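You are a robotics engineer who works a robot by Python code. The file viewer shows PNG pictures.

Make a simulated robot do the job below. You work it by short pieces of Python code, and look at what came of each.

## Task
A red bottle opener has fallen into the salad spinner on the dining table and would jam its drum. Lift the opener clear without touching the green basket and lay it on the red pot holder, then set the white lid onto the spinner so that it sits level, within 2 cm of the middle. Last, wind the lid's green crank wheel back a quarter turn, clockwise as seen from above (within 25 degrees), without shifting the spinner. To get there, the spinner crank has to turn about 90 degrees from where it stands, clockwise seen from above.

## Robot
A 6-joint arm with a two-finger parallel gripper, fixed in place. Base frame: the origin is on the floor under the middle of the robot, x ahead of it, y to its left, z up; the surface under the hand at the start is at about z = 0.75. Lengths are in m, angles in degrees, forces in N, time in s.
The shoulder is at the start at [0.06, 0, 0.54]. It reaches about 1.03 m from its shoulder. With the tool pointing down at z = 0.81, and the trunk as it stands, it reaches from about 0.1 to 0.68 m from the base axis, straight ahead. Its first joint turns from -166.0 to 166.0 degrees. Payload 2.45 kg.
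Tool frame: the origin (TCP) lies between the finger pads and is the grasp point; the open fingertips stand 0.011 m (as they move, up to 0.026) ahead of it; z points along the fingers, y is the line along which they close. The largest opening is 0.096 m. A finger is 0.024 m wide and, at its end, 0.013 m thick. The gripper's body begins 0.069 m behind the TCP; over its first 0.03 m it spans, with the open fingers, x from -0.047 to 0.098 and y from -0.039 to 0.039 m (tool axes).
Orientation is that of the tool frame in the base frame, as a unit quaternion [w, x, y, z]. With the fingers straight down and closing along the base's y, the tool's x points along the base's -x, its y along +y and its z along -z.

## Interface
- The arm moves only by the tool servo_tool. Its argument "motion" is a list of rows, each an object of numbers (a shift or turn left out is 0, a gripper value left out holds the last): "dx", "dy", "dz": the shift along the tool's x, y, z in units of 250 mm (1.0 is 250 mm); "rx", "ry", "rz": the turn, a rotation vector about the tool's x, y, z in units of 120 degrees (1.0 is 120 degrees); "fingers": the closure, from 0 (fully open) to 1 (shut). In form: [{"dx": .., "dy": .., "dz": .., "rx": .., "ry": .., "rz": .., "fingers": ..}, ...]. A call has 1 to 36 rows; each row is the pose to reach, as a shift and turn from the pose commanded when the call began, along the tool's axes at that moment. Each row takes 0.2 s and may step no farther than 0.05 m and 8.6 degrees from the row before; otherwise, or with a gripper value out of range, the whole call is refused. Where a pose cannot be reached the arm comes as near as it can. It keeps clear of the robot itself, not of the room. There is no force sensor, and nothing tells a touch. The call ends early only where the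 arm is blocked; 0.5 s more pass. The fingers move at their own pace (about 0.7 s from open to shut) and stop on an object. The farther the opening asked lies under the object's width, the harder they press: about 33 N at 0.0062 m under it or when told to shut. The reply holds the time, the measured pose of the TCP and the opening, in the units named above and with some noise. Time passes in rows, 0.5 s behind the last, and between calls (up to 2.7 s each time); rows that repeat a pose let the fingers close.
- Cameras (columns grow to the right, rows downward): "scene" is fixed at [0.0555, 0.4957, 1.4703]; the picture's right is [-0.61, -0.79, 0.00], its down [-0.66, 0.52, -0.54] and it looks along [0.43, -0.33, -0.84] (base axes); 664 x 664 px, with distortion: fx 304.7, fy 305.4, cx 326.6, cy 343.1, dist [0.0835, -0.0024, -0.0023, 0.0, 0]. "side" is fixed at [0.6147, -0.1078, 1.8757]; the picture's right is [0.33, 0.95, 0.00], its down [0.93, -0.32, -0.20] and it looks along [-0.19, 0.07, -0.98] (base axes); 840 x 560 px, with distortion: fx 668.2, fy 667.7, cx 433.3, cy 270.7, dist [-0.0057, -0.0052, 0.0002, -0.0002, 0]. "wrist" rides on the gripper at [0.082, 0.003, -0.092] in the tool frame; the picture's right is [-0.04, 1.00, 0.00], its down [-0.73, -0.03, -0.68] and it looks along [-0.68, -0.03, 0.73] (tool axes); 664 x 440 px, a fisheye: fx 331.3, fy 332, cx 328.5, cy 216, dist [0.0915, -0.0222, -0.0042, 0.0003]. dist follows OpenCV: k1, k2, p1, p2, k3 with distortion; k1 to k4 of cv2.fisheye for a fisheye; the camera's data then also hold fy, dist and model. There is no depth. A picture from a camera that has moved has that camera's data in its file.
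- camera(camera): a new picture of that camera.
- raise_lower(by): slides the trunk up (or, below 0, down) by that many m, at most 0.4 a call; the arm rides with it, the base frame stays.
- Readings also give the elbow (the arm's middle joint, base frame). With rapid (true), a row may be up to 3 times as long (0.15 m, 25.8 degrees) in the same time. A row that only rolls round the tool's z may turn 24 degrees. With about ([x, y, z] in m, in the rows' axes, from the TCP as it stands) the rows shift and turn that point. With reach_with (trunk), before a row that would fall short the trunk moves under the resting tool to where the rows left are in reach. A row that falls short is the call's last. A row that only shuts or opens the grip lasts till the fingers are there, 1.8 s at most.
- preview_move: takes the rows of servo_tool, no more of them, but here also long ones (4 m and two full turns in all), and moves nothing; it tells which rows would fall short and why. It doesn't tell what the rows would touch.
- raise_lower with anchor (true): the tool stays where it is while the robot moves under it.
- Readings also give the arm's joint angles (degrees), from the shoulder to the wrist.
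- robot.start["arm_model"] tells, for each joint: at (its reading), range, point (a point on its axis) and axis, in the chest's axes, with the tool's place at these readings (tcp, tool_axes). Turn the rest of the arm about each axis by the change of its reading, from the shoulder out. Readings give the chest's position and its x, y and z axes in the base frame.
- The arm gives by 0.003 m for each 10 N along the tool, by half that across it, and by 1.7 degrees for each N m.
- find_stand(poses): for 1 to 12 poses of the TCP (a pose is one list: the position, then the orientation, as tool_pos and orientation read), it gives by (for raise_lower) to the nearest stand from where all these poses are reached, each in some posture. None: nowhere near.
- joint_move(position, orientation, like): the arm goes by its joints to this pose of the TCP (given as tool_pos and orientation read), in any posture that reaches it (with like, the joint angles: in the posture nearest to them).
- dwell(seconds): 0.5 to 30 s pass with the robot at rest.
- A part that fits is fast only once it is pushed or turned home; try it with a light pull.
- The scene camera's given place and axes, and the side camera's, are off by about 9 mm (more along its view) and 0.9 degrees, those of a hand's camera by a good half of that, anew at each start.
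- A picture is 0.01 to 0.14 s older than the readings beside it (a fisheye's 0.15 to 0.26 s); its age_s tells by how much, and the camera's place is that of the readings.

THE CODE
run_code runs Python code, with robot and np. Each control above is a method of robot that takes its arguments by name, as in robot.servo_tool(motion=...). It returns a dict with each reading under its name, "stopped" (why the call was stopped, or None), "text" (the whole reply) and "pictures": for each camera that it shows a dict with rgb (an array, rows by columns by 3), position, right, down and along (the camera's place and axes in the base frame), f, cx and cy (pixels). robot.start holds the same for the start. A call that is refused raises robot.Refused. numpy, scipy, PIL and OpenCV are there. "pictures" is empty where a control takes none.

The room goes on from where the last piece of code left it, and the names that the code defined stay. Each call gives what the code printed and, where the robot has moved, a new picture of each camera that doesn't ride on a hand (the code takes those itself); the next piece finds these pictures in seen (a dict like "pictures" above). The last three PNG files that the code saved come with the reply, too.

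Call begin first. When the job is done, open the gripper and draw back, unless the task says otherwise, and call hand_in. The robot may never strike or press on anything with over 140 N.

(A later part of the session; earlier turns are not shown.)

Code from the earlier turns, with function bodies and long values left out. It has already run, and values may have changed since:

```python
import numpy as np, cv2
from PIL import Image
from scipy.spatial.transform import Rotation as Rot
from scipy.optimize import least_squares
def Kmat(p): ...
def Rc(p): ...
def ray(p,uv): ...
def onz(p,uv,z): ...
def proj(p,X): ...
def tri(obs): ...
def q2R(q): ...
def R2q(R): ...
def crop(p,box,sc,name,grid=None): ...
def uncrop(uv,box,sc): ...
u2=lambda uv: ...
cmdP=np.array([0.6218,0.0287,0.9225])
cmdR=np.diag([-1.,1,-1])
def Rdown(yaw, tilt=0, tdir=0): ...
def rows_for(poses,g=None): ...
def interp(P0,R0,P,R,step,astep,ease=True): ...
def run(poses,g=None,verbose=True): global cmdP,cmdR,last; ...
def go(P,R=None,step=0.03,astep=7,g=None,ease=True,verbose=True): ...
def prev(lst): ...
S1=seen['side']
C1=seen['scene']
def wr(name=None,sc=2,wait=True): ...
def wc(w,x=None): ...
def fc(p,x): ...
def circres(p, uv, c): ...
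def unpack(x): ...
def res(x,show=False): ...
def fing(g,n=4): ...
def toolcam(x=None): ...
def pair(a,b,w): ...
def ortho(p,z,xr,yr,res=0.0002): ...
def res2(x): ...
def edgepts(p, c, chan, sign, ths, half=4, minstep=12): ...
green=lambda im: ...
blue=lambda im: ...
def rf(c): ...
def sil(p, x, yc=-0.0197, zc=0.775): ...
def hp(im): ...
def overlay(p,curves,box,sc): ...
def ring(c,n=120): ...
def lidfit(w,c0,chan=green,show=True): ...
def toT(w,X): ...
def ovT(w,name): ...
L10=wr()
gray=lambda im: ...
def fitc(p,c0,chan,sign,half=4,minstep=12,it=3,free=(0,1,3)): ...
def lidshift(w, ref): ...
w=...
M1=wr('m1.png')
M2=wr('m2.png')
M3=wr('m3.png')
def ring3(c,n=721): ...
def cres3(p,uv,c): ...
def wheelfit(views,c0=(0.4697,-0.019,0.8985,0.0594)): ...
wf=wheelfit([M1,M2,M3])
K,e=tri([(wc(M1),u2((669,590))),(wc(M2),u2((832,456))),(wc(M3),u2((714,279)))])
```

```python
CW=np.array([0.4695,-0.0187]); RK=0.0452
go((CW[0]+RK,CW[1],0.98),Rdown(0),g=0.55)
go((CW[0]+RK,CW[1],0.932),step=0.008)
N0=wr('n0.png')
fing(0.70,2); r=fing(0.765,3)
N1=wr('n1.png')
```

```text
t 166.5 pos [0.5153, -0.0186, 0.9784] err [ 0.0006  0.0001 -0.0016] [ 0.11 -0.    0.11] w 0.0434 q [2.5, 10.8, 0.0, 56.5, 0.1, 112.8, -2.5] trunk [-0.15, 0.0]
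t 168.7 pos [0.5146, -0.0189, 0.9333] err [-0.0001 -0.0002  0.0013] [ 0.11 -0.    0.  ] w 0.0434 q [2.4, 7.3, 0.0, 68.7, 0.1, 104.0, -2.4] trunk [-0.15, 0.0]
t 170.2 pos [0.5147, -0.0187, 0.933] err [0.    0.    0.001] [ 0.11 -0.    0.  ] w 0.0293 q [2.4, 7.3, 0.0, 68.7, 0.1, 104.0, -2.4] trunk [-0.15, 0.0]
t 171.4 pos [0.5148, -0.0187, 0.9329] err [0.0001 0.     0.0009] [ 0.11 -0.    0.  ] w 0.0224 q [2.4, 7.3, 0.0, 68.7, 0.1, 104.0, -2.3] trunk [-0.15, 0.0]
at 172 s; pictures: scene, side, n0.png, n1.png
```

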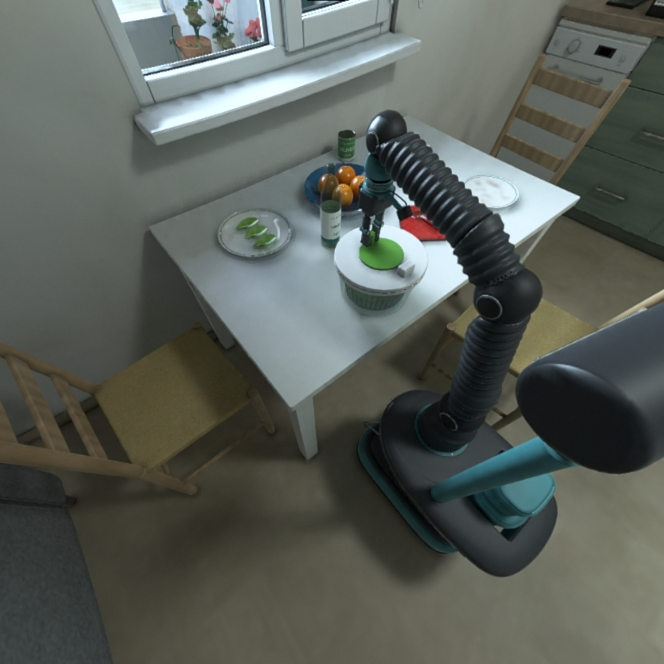

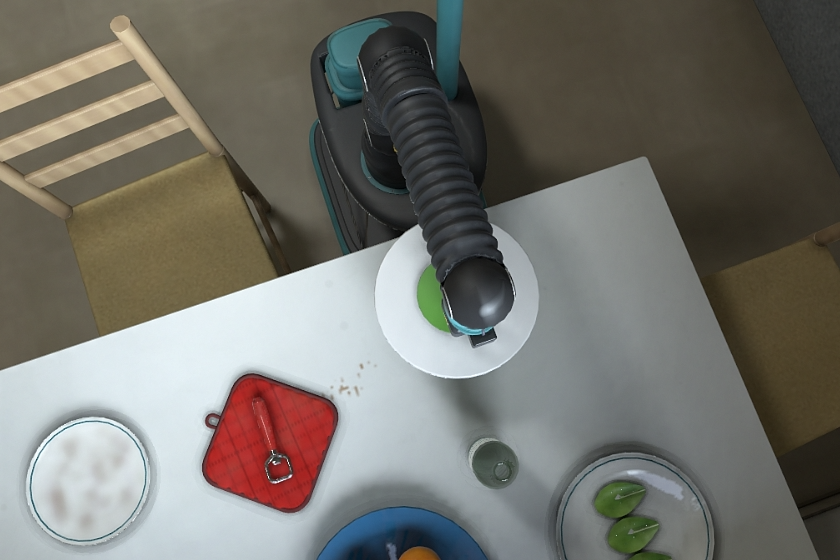

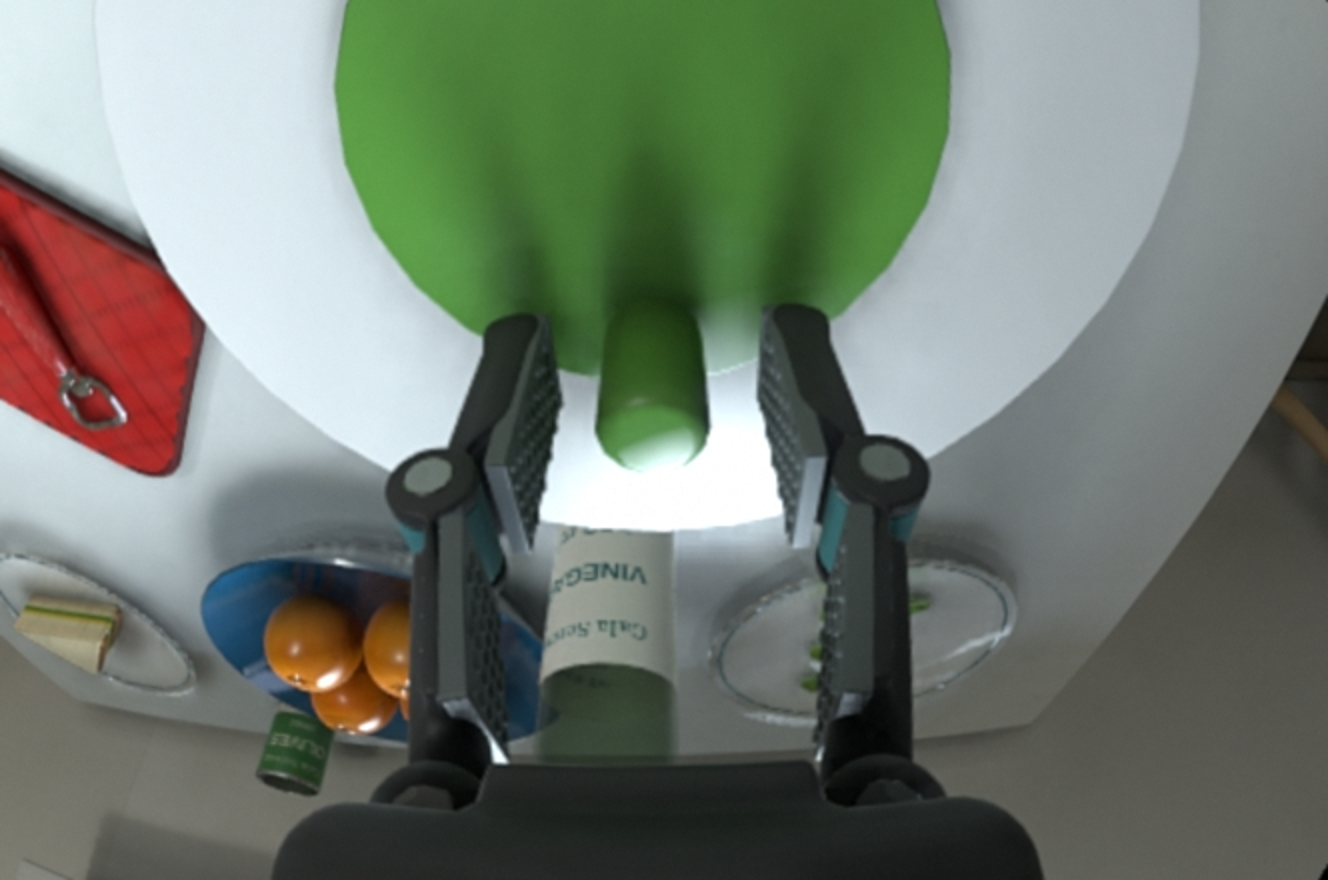

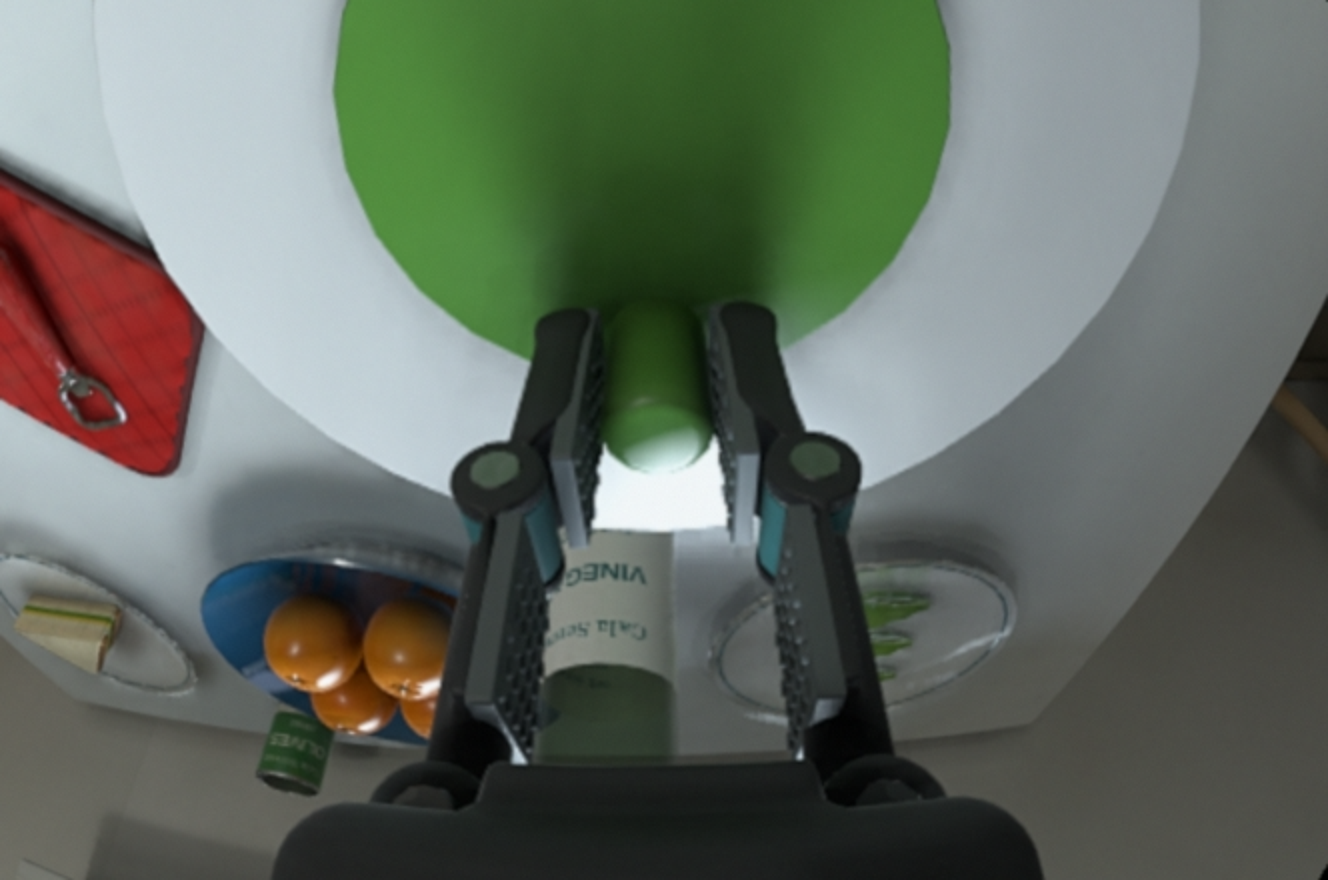

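```python
def arc(a0,a1,step=3.0,z=0.932):
    n=int(np.ceil(abs(a1-a0)/step*1.3)); out=[]
    for i in range(1,n+1):
        s=i/n; s=s*s*(3-2*s); a=a0+(a1-a0)*s
        out.append((np.array([CW[0]+RK*np.cos(np.radians(a)),CW[1]+RK*np.sin(np.radians(a)),z]),Rdown(a)))
    return run(out)
Cb=seen['scene']; Sb=seen['side']
arc(0,-30)
N2=wr('n2.png')
Ca=robot.camera(camera='scene')['pictures']['scene']
a=crop(Cb,(320,205,440,320),6,'c.png'); b=crop(Ca,(320,205,440,320),6,'c.png')
Image.fromarray(np.hstack([np.array(a),np.array(b)])).save('c.png')
```

```text
t 175.0 pos [0.5092, -0.0407, 0.9315] err [ 0.0006  0.0006 -0.0005] [-0.02  0.36 -0.02] w 0.0224 q [5.2, 6.6, 0.0, 69.7, -0.1, 103.9, 24.8] trunk [-0.15, 0.0]
at 175 s; pictures: scene, side, n2.png, c.png
```

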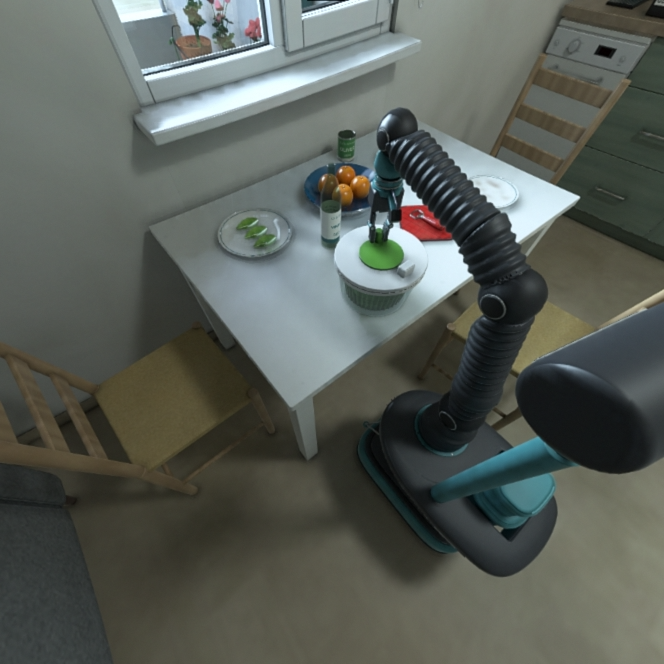

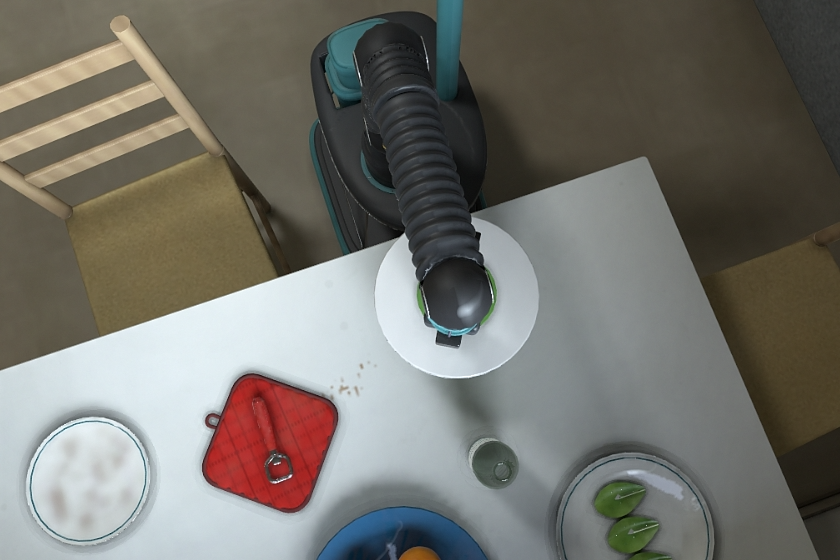

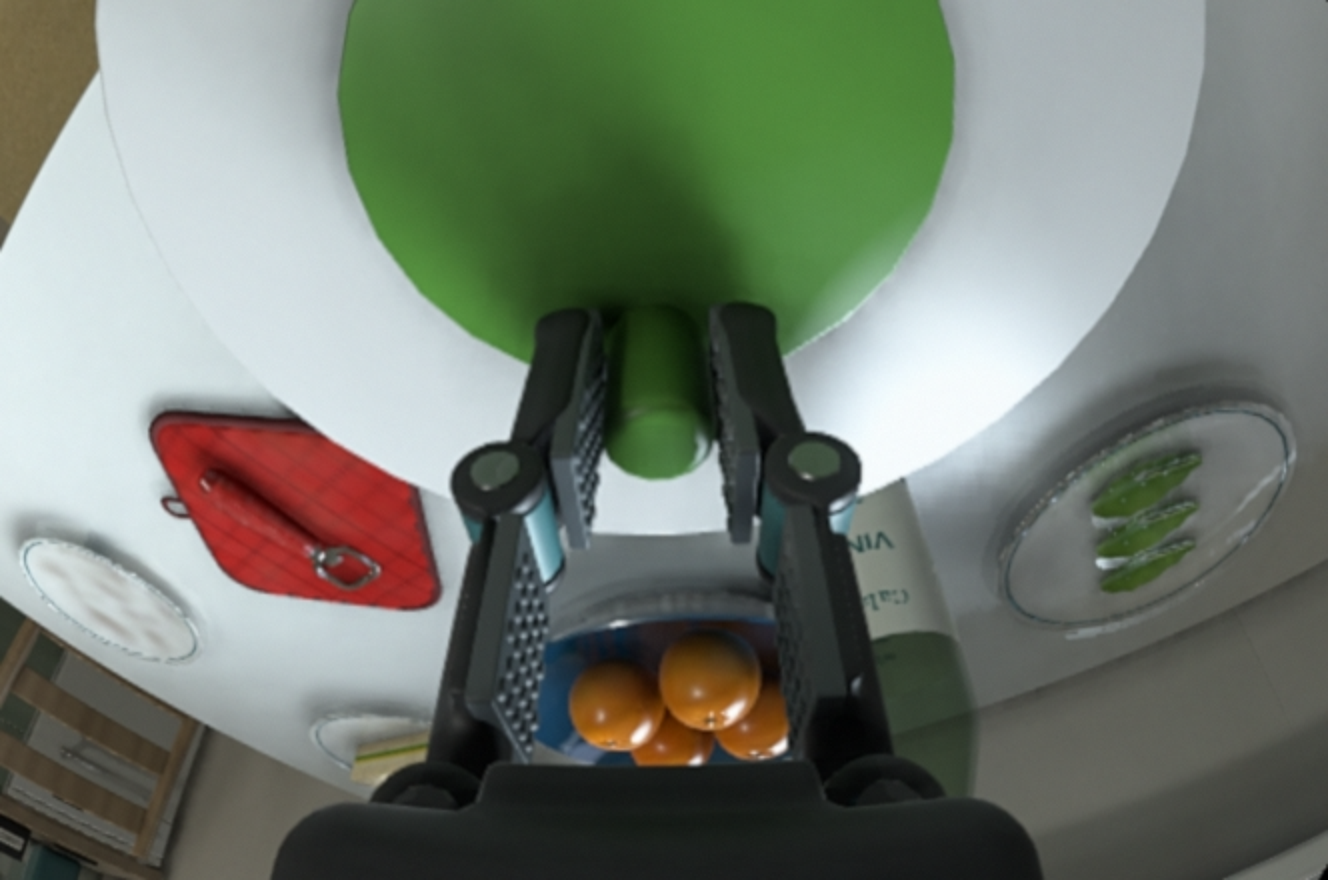

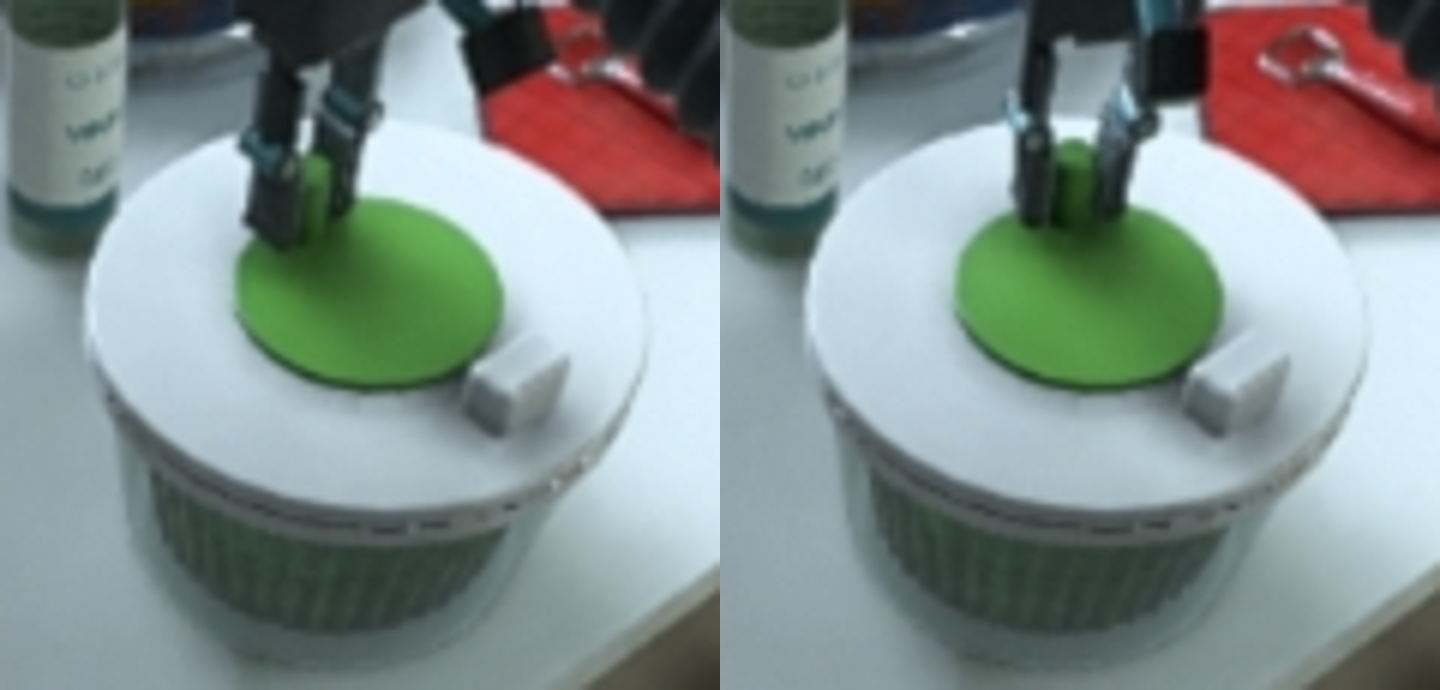

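```python
arc(-30,-91.5)
N3=wr('n3.png')
robot.dwell(seconds=1.0)
fing(0.70,2); fing(0.5,3)
go((cmdP[0],cmdP[1],0.99),step=0.012)
fing(0.0,3)
N4=wr('n4.png')
```

```text
t 180.9 pos [0.4673, -0.0642, 0.9316] err [-0.001  -0.0003 -0.0004] [-0.16  0.    0.2 ] w 0.0224 q [8.8, 0.9, 0.0, 76.5, -0.2, 102.6, 82.5] trunk [-0.15, 0.0]
t 183.2 pos [0.4676, -0.0641, 0.9314] err [-0.0007 -0.0002 -0.0006] [-0.24  0.08  0.2 ] w 0.0284 q [8.8, 0.9, 0.0, 76.5, -0.2, 102.6, 82.5] trunk [-0.15, 0.0]
t 184.4 pos [0.4676, -0.0641, 0.9313] err [-0.0007 -0.0002 -0.0007] [-0.24  0.08  0.2 ] w 0.0482 q [8.8, 0.9, 0.0, 76.5, -0.2, 102.6, 82.5] trunk [-0.15, 0.0]
t 186.3 pos [0.4685, -0.0634, 0.9908] err [0.0002 0.0005 0.0008] [-0.24  0.08  0.2 ] w 0.0482 q [8.7, 4.8, 0.0, 62.5, -0.2, 112.7, 82.5] trunk [-0.15, 0.0]
t 188.1 pos [0.4681, -0.0639, 0.9904] err [-0.0002 -0.      0.0004] [-0.24  0.08  0.2 ] w 0.0957 q [8.8, 4.7, 0.0, 62.6, -0.2, 112.6, 82.5] trunk [-0.15, 0.0]
at 189 s; pictures: scene, side, n3.png, n4.png
```

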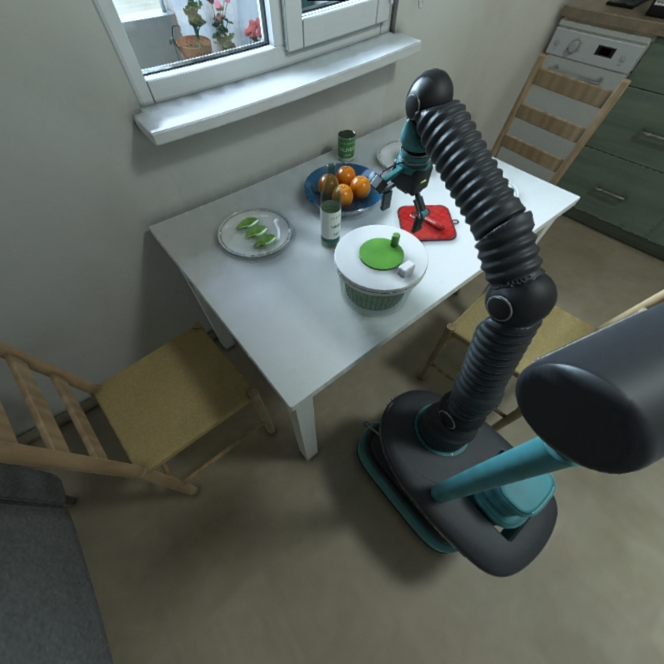

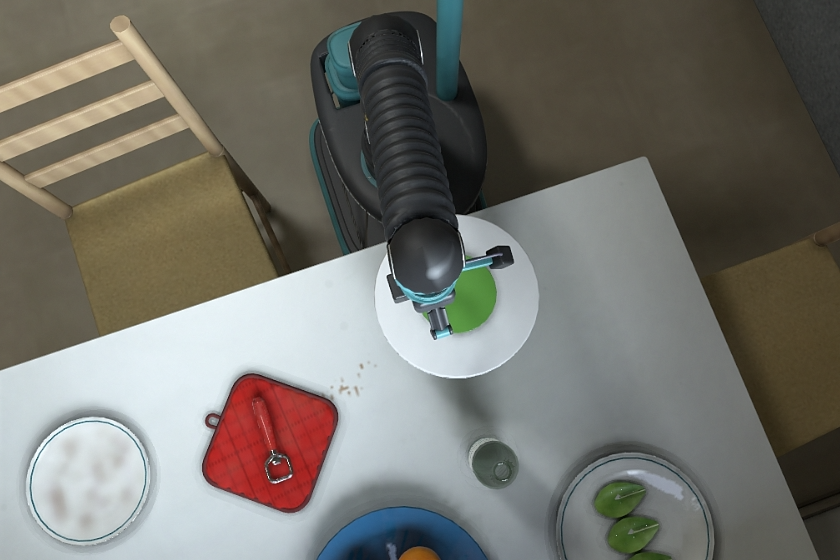

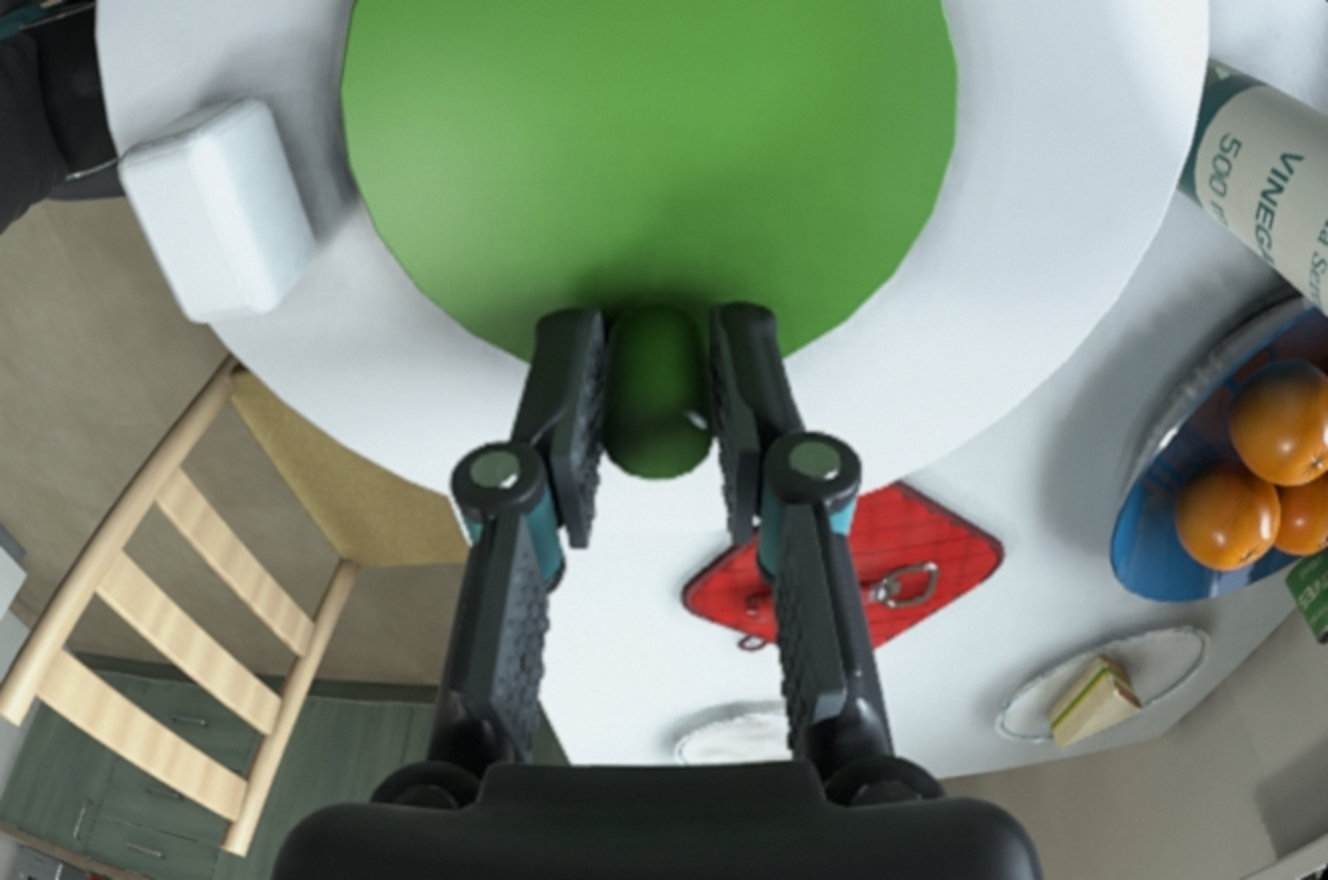

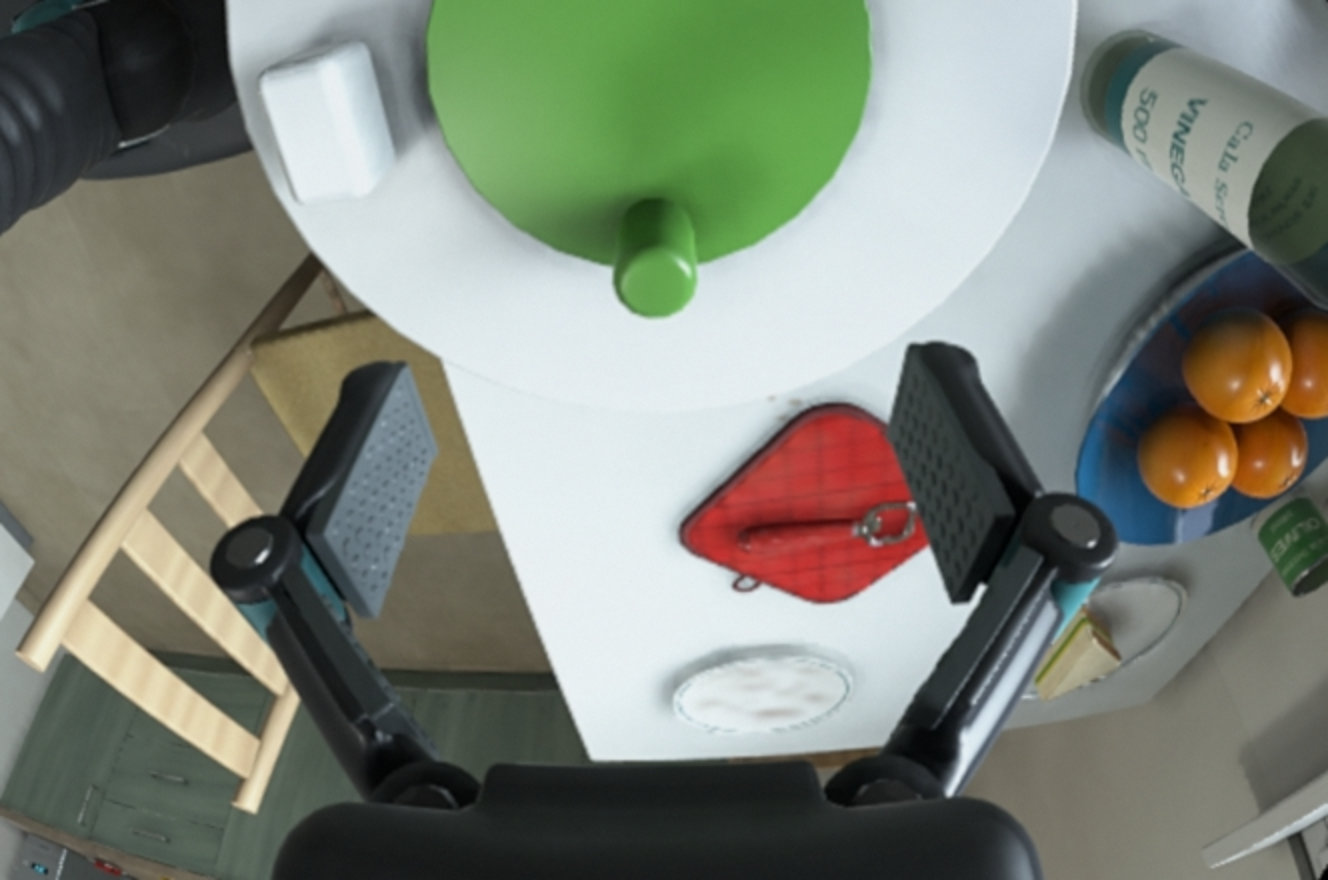

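```python
go((0.46,0.07,0.995),Rdown(-90)); N5=wr()
go((0.44,0.28,0.97),Rdown(-90))
robot.dwell(seconds=3)
N6=wr('n6.png')
Sf=robot.camera(camera='side')['pictures']['side']; Cf=robot.camera(camera='scene')['pictures']['scene']
wf2=wheelfit([N4,N5])
K2=onz(wc(N4),u2((655,283)),0.9329); print('knob',K2,'angle',np.degrees(np.arctan2(K2[1]-wf2[1],K2[0]-wf2[0])))
c1=onz(Sf,(456.5,294),0.8985); print('wheel in side cam',fitc(Sf,[c1[0],c1[1],0.8985,0.06],green,1),'basket rim before (0.4648,-0.0205)')
a=crop(S1,(180,170,700,530),1.3,'s.png'); b=crop(Sf,(180,170,700,530),1.3,'s.png')
Image.fromarray(np.hstack([np.array(a),np.array(b)])).save('s.png')
a=crop(C1,(320,205,440,320),6,'c.png'); b=crop(Cf,(320,205,440,320),6,'c.png')
Image.fromarray(np.hstack([np.array(a),np.array(b)])).save('c.png')
```

```text
t 190.6 pos [0.4606, 0.0705, 0.9939] err [ 0.0006  0.0005 -0.0011] [-0.08  0.08  0.16] w 0.0957 q [-10.1, 4.1, 0.0, 62.7, -0.2, 113.3, 99.9] trunk [-0.15, 0.0]
t 193.7 pos [0.4398, 0.2794, 0.9694] err [-0.0002 -0.0006 -0.0006] [-0.08  0.08  0.16] w 0.0957 q [-36.4, 12.6, 0.0, 55.7, -0.1, 111.8, 126.2] trunk [-0.15, 0.0]
wheel [ 0.469  -0.0181  0.8989  0.0594] tilt deg [-0.6  -0.12] [48, 76] 0.19
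knob [ 0.4678 -0.0633  0.9329] angle -91.4867735831877
wheel in side cam (array([ 0.4644, -0.0202,  0.8985,  0.059 ]), 180, np.float64(0.09)) basket rim before (0.4648,-0.0205)
at 197 s; pictures: scene, side, n6.png, s.png, c.png
```

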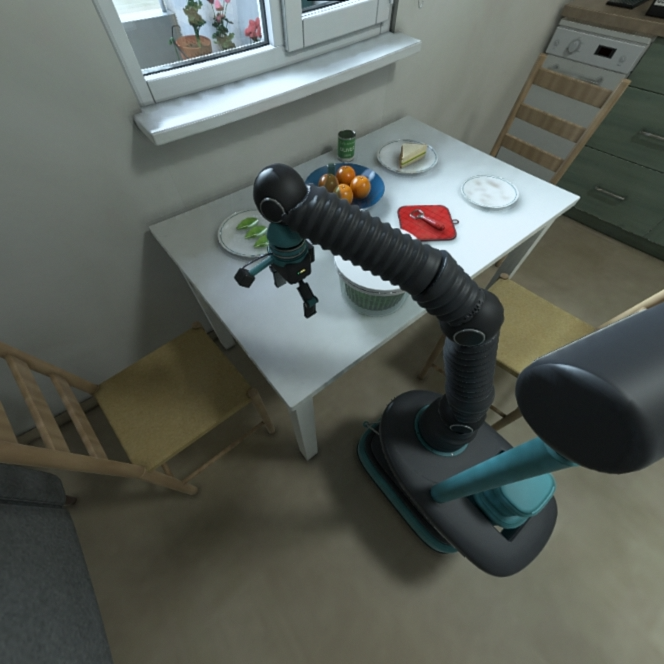

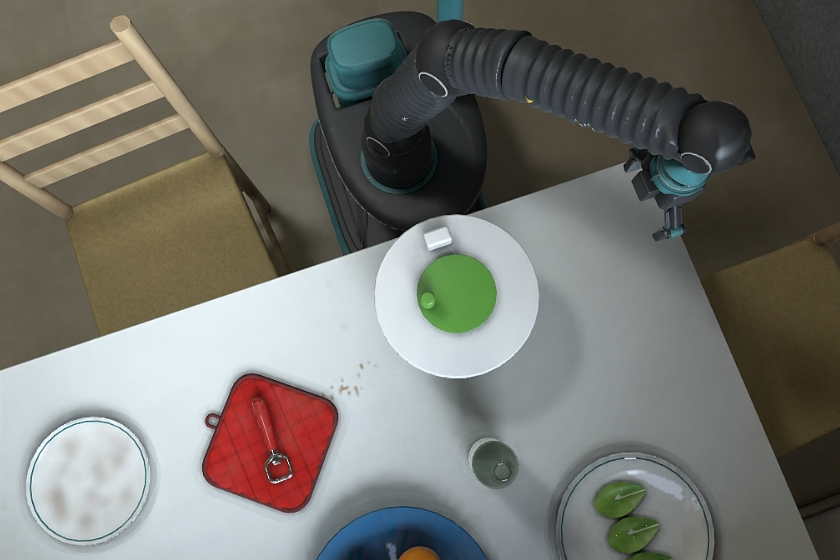

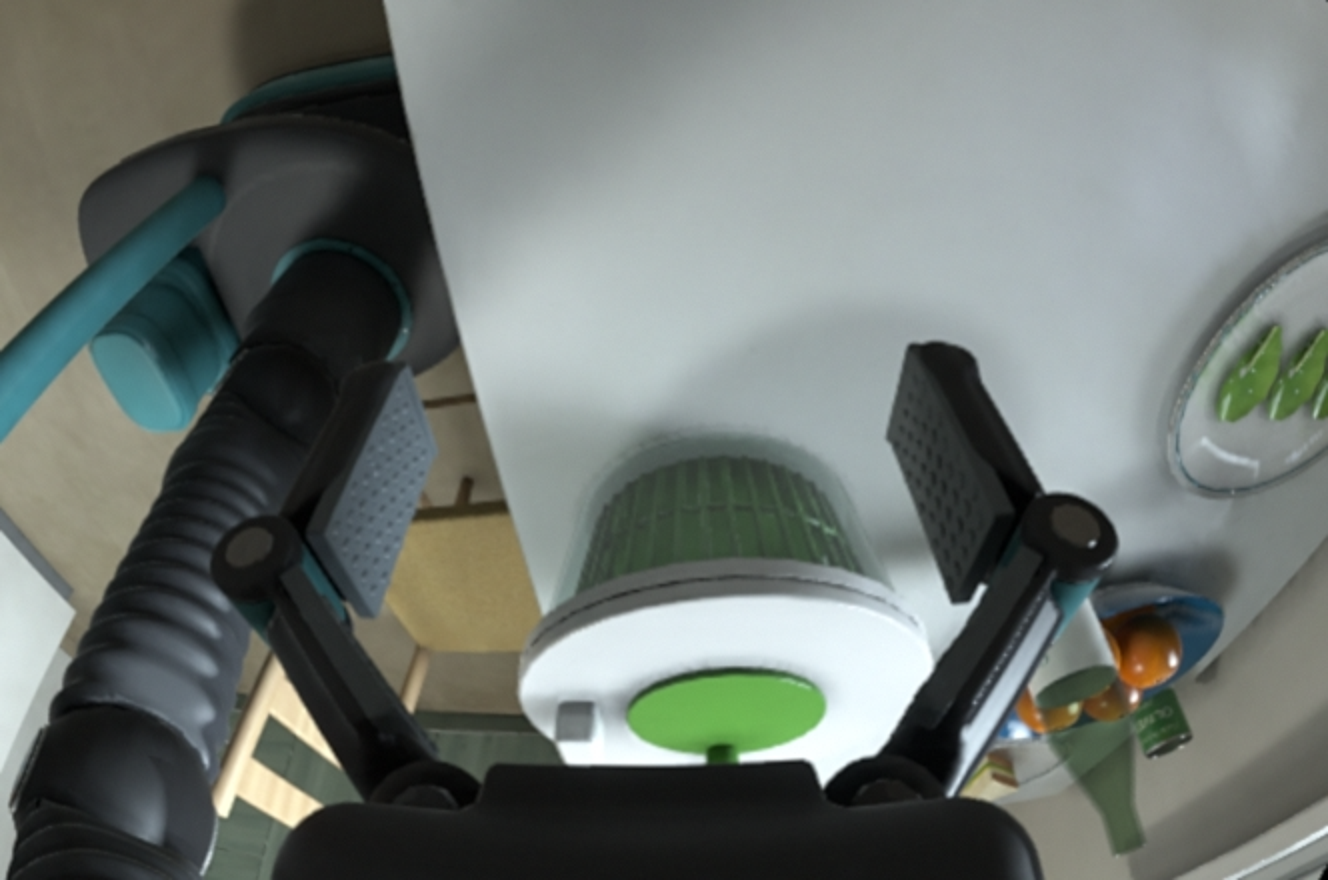

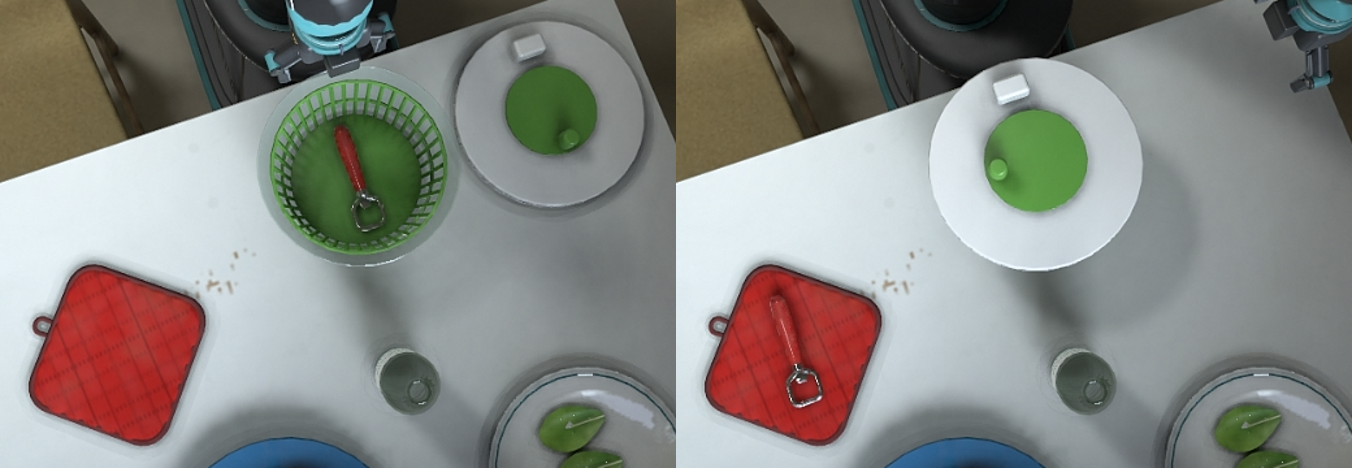

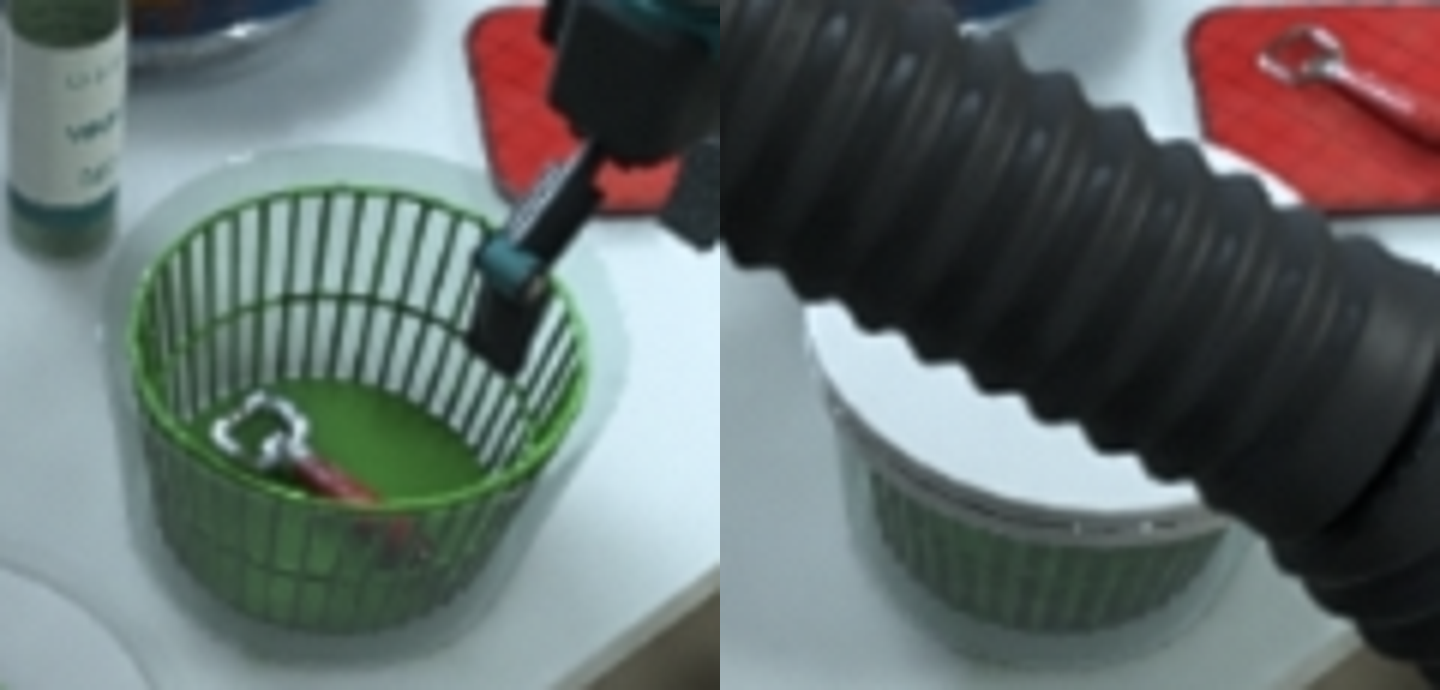

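Request:
hand_in()

```text
Handed in.
```

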